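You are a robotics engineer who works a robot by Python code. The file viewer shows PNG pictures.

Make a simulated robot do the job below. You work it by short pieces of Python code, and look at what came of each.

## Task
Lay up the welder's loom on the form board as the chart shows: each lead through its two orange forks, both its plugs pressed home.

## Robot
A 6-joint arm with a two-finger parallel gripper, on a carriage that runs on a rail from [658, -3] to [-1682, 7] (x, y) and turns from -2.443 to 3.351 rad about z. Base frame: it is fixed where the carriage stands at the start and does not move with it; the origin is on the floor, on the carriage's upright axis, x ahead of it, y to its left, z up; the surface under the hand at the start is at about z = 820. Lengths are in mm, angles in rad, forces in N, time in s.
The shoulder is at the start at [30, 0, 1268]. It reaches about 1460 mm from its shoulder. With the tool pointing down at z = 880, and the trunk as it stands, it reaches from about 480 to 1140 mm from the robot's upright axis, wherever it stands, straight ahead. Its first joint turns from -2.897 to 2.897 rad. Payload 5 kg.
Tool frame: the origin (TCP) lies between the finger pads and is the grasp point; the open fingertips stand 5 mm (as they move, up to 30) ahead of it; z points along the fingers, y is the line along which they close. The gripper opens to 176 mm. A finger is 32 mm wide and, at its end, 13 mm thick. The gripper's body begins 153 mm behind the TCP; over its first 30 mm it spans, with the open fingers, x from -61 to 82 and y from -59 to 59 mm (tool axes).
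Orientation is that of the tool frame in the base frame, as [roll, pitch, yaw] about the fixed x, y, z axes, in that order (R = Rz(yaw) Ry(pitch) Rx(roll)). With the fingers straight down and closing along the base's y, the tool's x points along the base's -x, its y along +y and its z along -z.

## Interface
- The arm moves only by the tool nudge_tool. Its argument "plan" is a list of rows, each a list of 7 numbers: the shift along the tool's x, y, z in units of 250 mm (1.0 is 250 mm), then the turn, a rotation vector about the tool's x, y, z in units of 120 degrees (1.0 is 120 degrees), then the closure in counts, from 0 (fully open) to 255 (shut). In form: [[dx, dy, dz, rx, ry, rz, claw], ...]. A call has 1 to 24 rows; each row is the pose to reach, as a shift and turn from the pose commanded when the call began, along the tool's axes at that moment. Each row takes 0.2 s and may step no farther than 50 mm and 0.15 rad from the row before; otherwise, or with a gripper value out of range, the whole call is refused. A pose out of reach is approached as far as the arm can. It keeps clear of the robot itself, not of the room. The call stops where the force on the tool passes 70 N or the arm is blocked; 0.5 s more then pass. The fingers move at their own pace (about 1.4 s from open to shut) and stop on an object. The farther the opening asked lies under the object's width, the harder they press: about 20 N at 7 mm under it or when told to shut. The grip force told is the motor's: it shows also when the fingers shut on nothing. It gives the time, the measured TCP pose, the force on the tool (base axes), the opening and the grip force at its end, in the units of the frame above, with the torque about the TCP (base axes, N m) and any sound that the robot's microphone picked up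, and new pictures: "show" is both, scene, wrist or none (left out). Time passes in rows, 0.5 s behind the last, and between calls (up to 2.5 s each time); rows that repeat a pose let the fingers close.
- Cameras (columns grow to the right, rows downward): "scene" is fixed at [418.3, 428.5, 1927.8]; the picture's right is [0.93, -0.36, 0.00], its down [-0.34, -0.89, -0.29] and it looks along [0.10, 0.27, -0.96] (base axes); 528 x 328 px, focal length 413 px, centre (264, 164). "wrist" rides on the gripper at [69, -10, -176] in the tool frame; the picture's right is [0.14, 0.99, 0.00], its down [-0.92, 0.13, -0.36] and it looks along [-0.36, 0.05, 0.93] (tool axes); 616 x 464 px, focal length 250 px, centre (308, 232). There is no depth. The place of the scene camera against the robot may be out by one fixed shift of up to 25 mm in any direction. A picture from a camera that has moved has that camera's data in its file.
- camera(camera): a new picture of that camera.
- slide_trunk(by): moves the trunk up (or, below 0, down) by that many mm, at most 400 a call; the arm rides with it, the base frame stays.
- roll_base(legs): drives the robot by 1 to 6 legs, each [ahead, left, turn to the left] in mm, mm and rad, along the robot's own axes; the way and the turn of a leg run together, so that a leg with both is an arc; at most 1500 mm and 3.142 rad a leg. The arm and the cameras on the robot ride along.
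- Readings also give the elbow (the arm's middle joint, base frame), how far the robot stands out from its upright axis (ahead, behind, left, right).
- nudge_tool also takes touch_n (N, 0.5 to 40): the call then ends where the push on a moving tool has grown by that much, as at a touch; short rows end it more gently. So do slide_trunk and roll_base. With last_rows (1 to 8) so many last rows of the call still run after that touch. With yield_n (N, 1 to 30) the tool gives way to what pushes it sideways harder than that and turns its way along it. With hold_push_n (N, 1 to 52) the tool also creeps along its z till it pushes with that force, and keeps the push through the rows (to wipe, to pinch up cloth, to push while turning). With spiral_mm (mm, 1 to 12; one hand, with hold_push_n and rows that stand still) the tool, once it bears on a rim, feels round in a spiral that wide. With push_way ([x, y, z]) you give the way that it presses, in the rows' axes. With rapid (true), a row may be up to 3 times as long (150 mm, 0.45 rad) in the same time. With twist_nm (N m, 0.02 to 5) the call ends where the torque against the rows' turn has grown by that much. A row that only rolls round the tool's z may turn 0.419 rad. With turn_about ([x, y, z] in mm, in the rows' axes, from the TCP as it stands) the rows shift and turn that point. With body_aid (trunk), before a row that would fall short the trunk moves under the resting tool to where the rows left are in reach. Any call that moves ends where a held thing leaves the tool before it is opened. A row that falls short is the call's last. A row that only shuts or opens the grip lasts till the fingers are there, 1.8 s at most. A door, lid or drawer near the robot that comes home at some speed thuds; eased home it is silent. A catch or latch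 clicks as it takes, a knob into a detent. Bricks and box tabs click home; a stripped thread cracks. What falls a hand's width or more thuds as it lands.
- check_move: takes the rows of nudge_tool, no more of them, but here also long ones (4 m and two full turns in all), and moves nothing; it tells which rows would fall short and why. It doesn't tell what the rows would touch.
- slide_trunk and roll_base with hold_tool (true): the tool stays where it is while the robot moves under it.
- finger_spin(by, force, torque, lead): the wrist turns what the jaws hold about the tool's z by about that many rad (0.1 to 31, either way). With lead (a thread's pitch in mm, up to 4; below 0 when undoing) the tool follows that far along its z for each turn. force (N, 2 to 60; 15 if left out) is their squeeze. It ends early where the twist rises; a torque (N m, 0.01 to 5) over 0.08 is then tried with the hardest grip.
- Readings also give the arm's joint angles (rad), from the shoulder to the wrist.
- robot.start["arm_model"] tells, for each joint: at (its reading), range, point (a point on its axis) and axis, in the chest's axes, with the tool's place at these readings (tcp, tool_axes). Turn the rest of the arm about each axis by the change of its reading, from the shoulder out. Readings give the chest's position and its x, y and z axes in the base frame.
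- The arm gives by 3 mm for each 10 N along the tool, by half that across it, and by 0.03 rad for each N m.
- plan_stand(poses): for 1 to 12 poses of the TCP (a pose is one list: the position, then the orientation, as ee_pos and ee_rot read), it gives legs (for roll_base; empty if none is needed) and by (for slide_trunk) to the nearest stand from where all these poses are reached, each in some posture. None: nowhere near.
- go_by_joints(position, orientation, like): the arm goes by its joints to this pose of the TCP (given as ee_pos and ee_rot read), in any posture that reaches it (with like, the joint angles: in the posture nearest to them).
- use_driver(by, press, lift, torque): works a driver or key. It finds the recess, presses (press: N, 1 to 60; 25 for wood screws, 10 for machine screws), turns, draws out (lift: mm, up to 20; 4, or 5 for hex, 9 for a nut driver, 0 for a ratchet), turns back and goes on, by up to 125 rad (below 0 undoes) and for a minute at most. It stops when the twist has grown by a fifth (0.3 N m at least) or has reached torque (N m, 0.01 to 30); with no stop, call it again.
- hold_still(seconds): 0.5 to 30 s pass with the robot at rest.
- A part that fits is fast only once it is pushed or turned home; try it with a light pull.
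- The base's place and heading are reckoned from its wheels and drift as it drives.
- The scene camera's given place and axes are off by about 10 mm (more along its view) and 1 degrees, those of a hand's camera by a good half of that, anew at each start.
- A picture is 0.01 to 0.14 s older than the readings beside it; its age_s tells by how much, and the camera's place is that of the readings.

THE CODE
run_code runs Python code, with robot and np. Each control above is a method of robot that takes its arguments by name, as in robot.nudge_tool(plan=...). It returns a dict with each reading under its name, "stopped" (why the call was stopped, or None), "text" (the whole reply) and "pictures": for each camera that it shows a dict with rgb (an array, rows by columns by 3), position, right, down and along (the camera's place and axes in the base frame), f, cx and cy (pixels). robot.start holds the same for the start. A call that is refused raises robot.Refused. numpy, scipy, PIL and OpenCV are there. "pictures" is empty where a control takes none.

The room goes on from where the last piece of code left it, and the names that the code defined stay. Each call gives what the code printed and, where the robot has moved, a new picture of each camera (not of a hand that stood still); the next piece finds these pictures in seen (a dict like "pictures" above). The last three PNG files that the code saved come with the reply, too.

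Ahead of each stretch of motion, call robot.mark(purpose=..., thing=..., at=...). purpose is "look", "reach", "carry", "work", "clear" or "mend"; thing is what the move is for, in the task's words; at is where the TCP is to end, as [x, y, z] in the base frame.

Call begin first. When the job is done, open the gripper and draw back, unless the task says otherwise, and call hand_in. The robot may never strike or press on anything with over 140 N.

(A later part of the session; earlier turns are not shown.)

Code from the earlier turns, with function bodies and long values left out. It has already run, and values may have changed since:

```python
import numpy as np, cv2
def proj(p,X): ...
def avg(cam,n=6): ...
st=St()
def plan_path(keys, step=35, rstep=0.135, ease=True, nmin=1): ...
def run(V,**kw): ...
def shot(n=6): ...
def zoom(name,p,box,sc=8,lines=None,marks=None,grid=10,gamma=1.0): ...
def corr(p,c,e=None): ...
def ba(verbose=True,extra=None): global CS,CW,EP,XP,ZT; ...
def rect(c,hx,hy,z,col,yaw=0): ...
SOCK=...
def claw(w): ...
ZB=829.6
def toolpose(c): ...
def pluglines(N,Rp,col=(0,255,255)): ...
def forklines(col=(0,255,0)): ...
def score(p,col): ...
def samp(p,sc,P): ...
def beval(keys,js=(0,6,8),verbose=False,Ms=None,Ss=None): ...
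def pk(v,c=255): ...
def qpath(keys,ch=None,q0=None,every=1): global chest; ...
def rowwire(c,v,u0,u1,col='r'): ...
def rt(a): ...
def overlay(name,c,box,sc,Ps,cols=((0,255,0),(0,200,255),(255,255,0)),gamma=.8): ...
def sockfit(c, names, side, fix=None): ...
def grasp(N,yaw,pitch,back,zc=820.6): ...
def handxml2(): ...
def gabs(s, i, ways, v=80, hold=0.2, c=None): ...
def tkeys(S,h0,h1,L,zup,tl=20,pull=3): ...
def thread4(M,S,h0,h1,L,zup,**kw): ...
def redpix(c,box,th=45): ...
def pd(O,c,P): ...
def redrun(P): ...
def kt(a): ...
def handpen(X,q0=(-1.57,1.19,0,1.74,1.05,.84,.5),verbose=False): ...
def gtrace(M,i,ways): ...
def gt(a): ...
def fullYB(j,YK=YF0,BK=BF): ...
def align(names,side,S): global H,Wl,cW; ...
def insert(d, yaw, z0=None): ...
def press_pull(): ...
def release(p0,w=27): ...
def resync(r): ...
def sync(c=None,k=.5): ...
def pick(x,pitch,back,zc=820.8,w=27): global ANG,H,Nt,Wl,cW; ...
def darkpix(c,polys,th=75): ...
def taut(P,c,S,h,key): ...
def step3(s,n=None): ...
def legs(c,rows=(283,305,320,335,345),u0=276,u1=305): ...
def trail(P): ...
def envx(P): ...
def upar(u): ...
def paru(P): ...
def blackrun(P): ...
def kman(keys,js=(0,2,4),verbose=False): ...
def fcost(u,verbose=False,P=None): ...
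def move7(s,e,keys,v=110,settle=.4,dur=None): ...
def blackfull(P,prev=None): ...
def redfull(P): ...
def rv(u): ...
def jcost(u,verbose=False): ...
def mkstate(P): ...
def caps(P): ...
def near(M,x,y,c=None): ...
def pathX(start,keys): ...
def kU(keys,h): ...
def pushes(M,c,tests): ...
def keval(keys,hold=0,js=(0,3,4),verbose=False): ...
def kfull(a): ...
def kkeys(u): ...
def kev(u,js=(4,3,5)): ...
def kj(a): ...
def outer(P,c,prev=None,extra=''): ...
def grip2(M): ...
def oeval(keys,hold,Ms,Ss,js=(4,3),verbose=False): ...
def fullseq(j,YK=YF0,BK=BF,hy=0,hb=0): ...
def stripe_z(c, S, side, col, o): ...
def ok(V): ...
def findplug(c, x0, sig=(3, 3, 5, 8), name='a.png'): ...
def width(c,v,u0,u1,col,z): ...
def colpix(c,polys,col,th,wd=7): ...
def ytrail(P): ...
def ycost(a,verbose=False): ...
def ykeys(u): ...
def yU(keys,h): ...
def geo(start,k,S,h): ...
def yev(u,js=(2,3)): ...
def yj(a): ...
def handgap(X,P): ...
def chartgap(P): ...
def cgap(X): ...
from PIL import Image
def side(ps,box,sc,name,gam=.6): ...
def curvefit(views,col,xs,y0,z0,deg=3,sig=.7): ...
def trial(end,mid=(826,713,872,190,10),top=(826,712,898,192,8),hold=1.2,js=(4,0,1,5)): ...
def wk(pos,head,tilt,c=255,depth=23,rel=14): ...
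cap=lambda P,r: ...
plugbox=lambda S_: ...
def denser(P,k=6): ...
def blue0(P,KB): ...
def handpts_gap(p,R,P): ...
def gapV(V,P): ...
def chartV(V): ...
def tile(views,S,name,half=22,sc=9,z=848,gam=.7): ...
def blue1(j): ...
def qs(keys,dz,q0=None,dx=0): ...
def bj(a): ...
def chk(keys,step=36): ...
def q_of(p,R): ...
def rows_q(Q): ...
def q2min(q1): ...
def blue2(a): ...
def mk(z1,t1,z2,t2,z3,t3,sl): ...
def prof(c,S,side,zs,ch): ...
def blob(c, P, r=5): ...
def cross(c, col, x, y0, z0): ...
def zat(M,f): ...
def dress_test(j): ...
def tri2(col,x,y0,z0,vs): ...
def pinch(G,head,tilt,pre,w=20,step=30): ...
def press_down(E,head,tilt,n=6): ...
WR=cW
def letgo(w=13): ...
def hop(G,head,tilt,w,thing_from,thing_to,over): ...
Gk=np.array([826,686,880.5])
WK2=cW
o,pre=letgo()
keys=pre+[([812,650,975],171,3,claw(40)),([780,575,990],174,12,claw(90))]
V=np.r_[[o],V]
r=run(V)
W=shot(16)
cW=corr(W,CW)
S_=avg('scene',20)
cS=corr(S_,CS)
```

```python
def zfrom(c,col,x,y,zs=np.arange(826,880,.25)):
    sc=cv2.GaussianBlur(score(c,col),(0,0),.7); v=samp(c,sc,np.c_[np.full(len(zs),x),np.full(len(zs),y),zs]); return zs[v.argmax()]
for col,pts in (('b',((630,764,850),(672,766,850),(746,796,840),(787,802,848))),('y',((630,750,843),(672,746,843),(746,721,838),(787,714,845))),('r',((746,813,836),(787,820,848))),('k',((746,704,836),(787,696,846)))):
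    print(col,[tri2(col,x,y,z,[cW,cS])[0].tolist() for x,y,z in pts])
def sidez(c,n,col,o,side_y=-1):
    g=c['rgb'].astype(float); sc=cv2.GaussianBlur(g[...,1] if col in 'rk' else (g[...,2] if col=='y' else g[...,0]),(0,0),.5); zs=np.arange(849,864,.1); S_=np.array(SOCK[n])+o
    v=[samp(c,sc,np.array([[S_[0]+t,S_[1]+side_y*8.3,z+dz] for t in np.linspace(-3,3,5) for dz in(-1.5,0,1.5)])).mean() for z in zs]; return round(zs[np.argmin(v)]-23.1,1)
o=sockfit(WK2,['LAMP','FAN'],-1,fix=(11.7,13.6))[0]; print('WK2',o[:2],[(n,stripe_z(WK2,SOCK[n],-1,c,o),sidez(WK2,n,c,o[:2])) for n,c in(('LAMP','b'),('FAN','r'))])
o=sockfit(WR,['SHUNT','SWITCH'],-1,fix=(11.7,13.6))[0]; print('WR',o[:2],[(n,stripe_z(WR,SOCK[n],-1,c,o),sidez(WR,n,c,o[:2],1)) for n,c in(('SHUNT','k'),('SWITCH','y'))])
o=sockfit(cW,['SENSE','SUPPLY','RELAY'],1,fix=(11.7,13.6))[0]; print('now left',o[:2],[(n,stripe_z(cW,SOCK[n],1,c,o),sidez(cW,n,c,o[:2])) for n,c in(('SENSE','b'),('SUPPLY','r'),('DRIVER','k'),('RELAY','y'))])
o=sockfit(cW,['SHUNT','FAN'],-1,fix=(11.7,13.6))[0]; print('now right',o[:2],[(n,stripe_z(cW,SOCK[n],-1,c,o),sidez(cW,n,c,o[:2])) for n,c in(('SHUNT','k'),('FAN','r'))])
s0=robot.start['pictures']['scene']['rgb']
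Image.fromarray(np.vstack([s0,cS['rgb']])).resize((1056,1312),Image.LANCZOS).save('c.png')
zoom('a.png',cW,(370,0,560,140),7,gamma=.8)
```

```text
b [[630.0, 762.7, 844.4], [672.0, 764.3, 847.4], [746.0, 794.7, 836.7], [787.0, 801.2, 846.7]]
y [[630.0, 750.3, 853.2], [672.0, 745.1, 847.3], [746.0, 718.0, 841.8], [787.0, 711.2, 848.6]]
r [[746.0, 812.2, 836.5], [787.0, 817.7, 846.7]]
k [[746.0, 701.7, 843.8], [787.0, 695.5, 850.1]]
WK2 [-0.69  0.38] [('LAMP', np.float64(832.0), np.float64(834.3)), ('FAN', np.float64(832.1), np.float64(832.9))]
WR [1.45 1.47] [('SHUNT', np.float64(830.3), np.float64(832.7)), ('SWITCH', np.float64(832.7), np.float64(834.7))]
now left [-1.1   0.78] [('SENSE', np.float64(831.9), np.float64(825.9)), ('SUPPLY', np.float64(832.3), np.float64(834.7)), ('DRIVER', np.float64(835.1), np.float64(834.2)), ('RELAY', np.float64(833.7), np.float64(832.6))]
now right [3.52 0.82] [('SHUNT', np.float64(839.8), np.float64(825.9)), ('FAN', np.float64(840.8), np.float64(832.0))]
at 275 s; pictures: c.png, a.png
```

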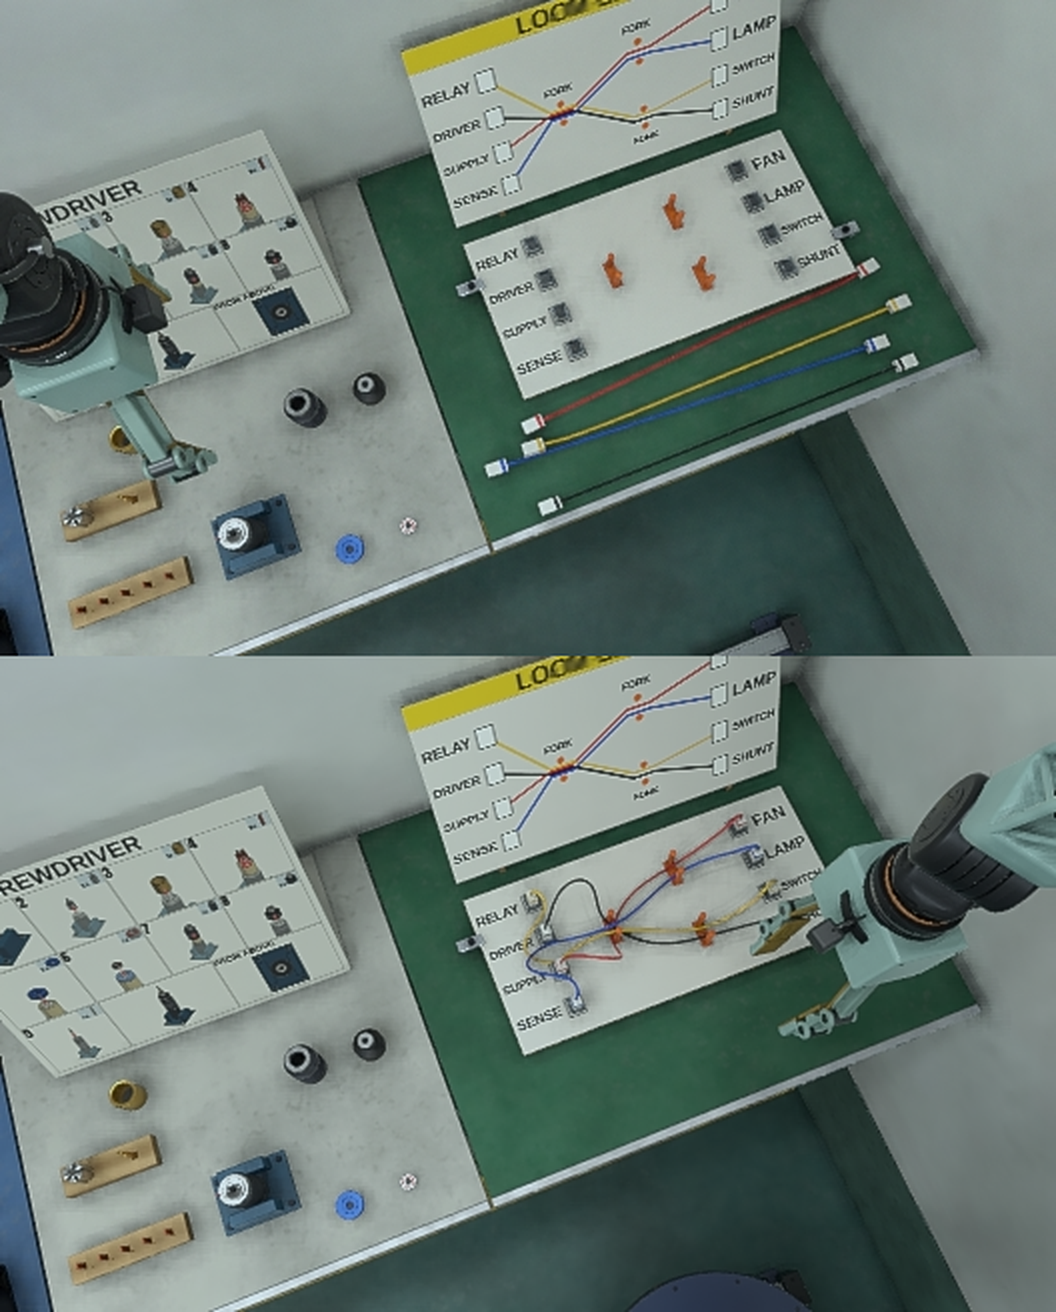

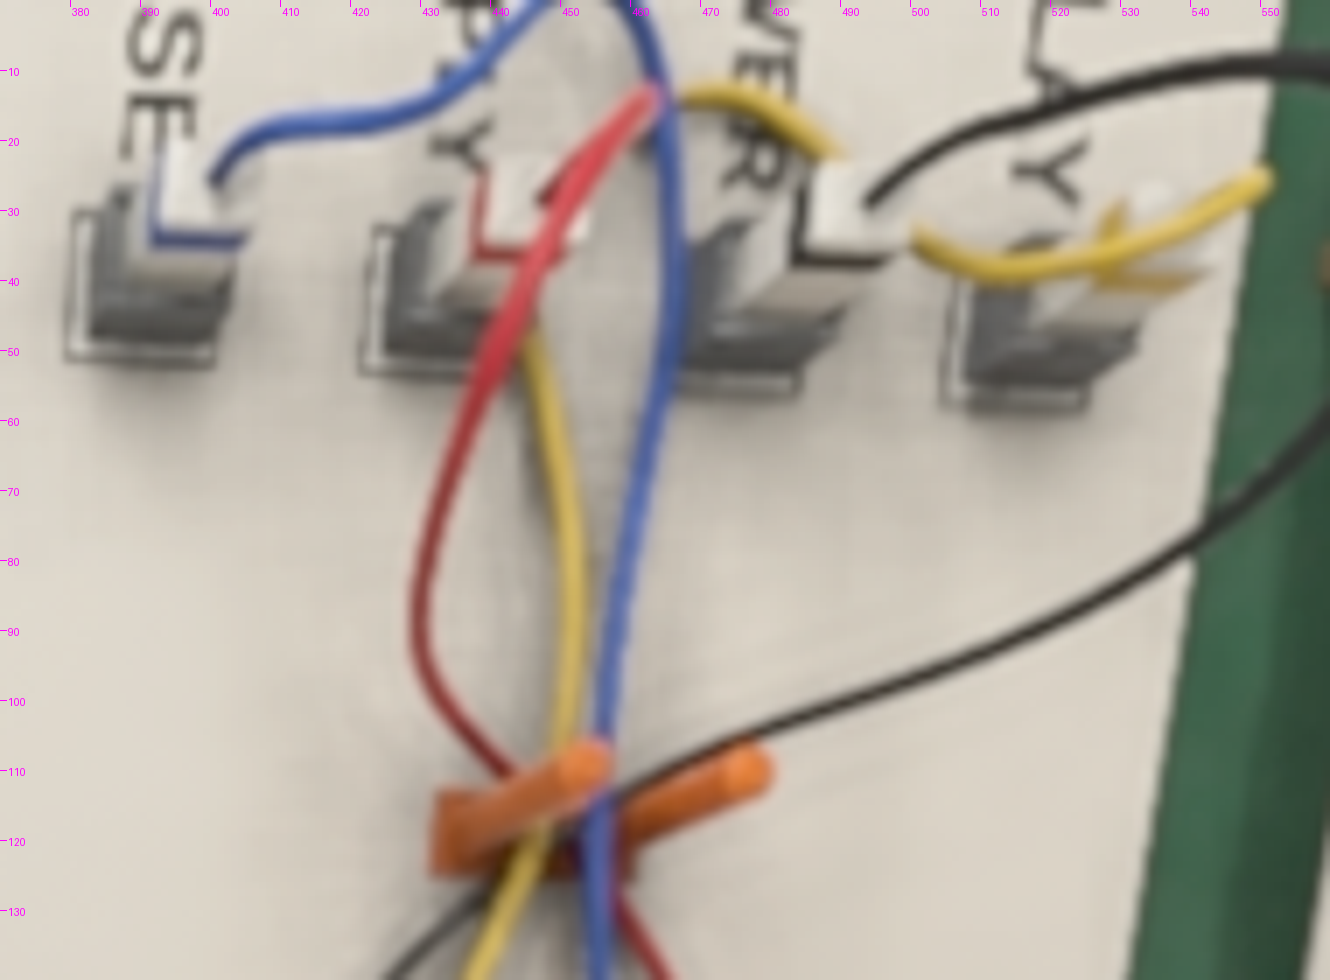

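```python
ims=[]
for n,col in(('SHUNT','k'),('FAN','r')):
    o=sockfit(cW,[n],-1,fix=(11.7,13.6))[0]; S_2=np.array(SOCK[n])+o[:2]; print(n,o[:2],stripe_z(cW,SOCK[n],-1,col,o))
    N=np.r_[S_2,833.]; Rp=np.array([[0,0,-1.],[0,-1,0],[-1,0,0]])
    u,v=np.round(proj(cW,[*S_2,846])).astype(int)
    for L_ in (None,rect(S_2,11.7,13.6,ZB,(0,255,0))+pluglines(N,Rp)):
        zoom('/tmp/t.png',cW,(u-20,v-16,u+20,v+16),16,lines=L_,gamma=.8); ims.append(np.array(Image.open('/tmp/t.png')))
Image.fromarray(np.vstack([np.hstack(ims[:2]),np.hstack(ims[2:])])).save('a.png')
```

```text
SHUNT [4.43 1.41] 837.6
FAN [ 2.17 -0.67] 840.8
at 275 s; pictures: t.png, a.png
```

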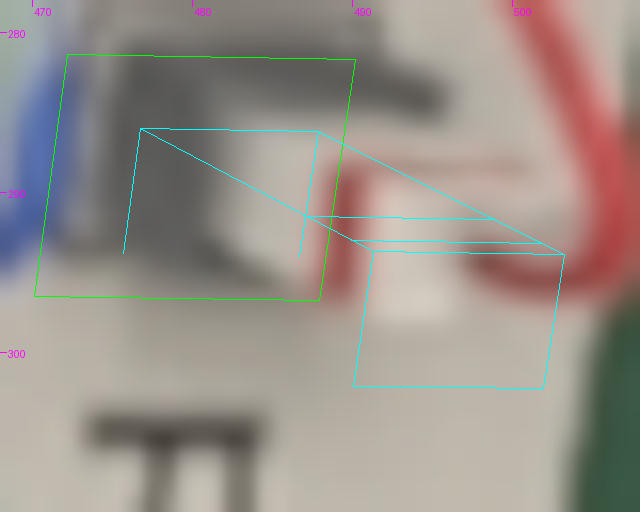

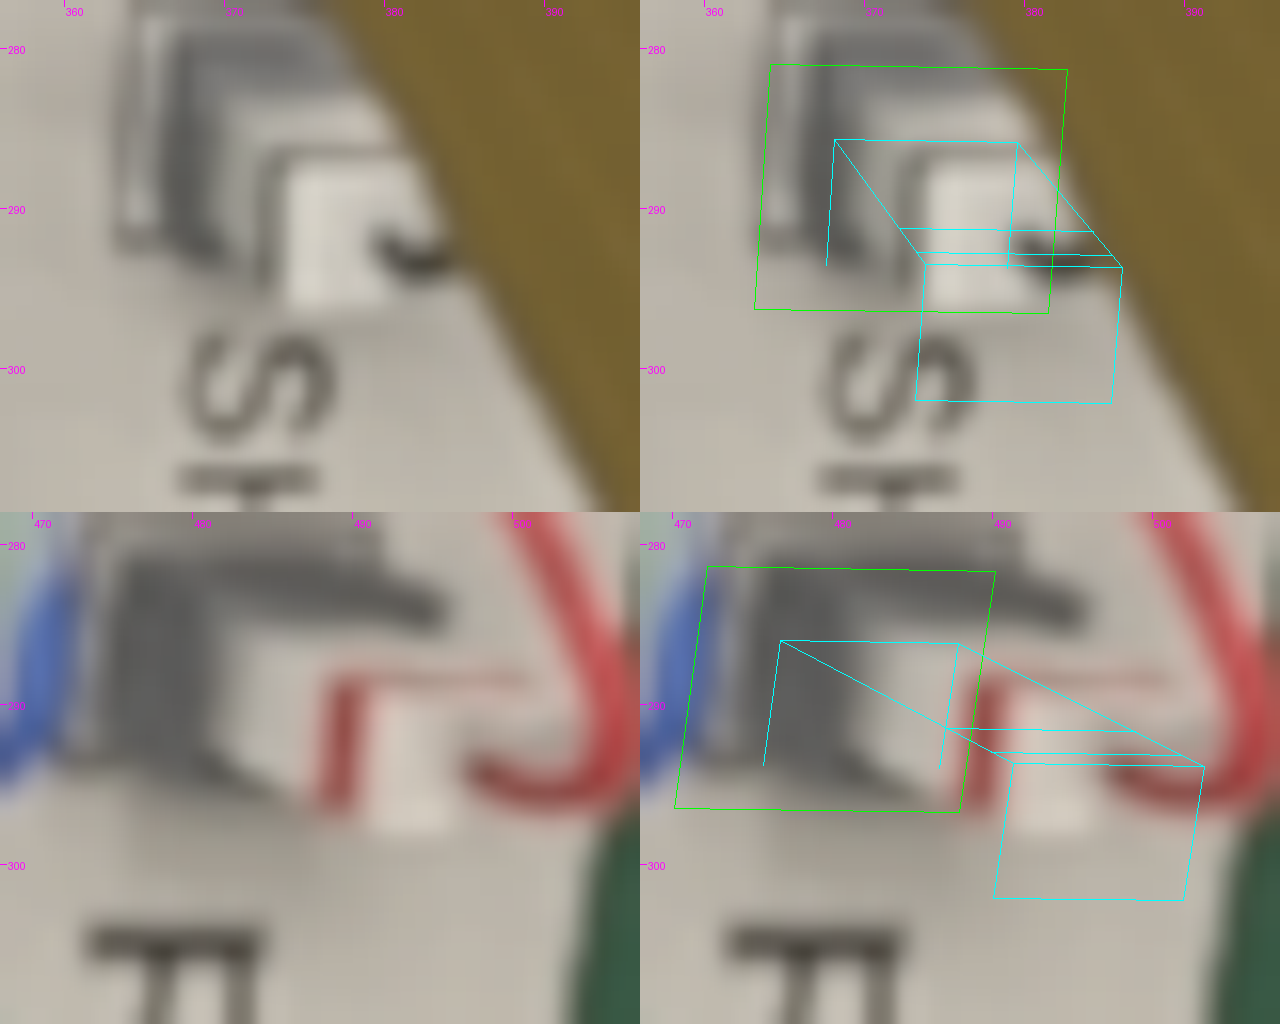

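Request:
hand_in()

```text
Handed in.
```

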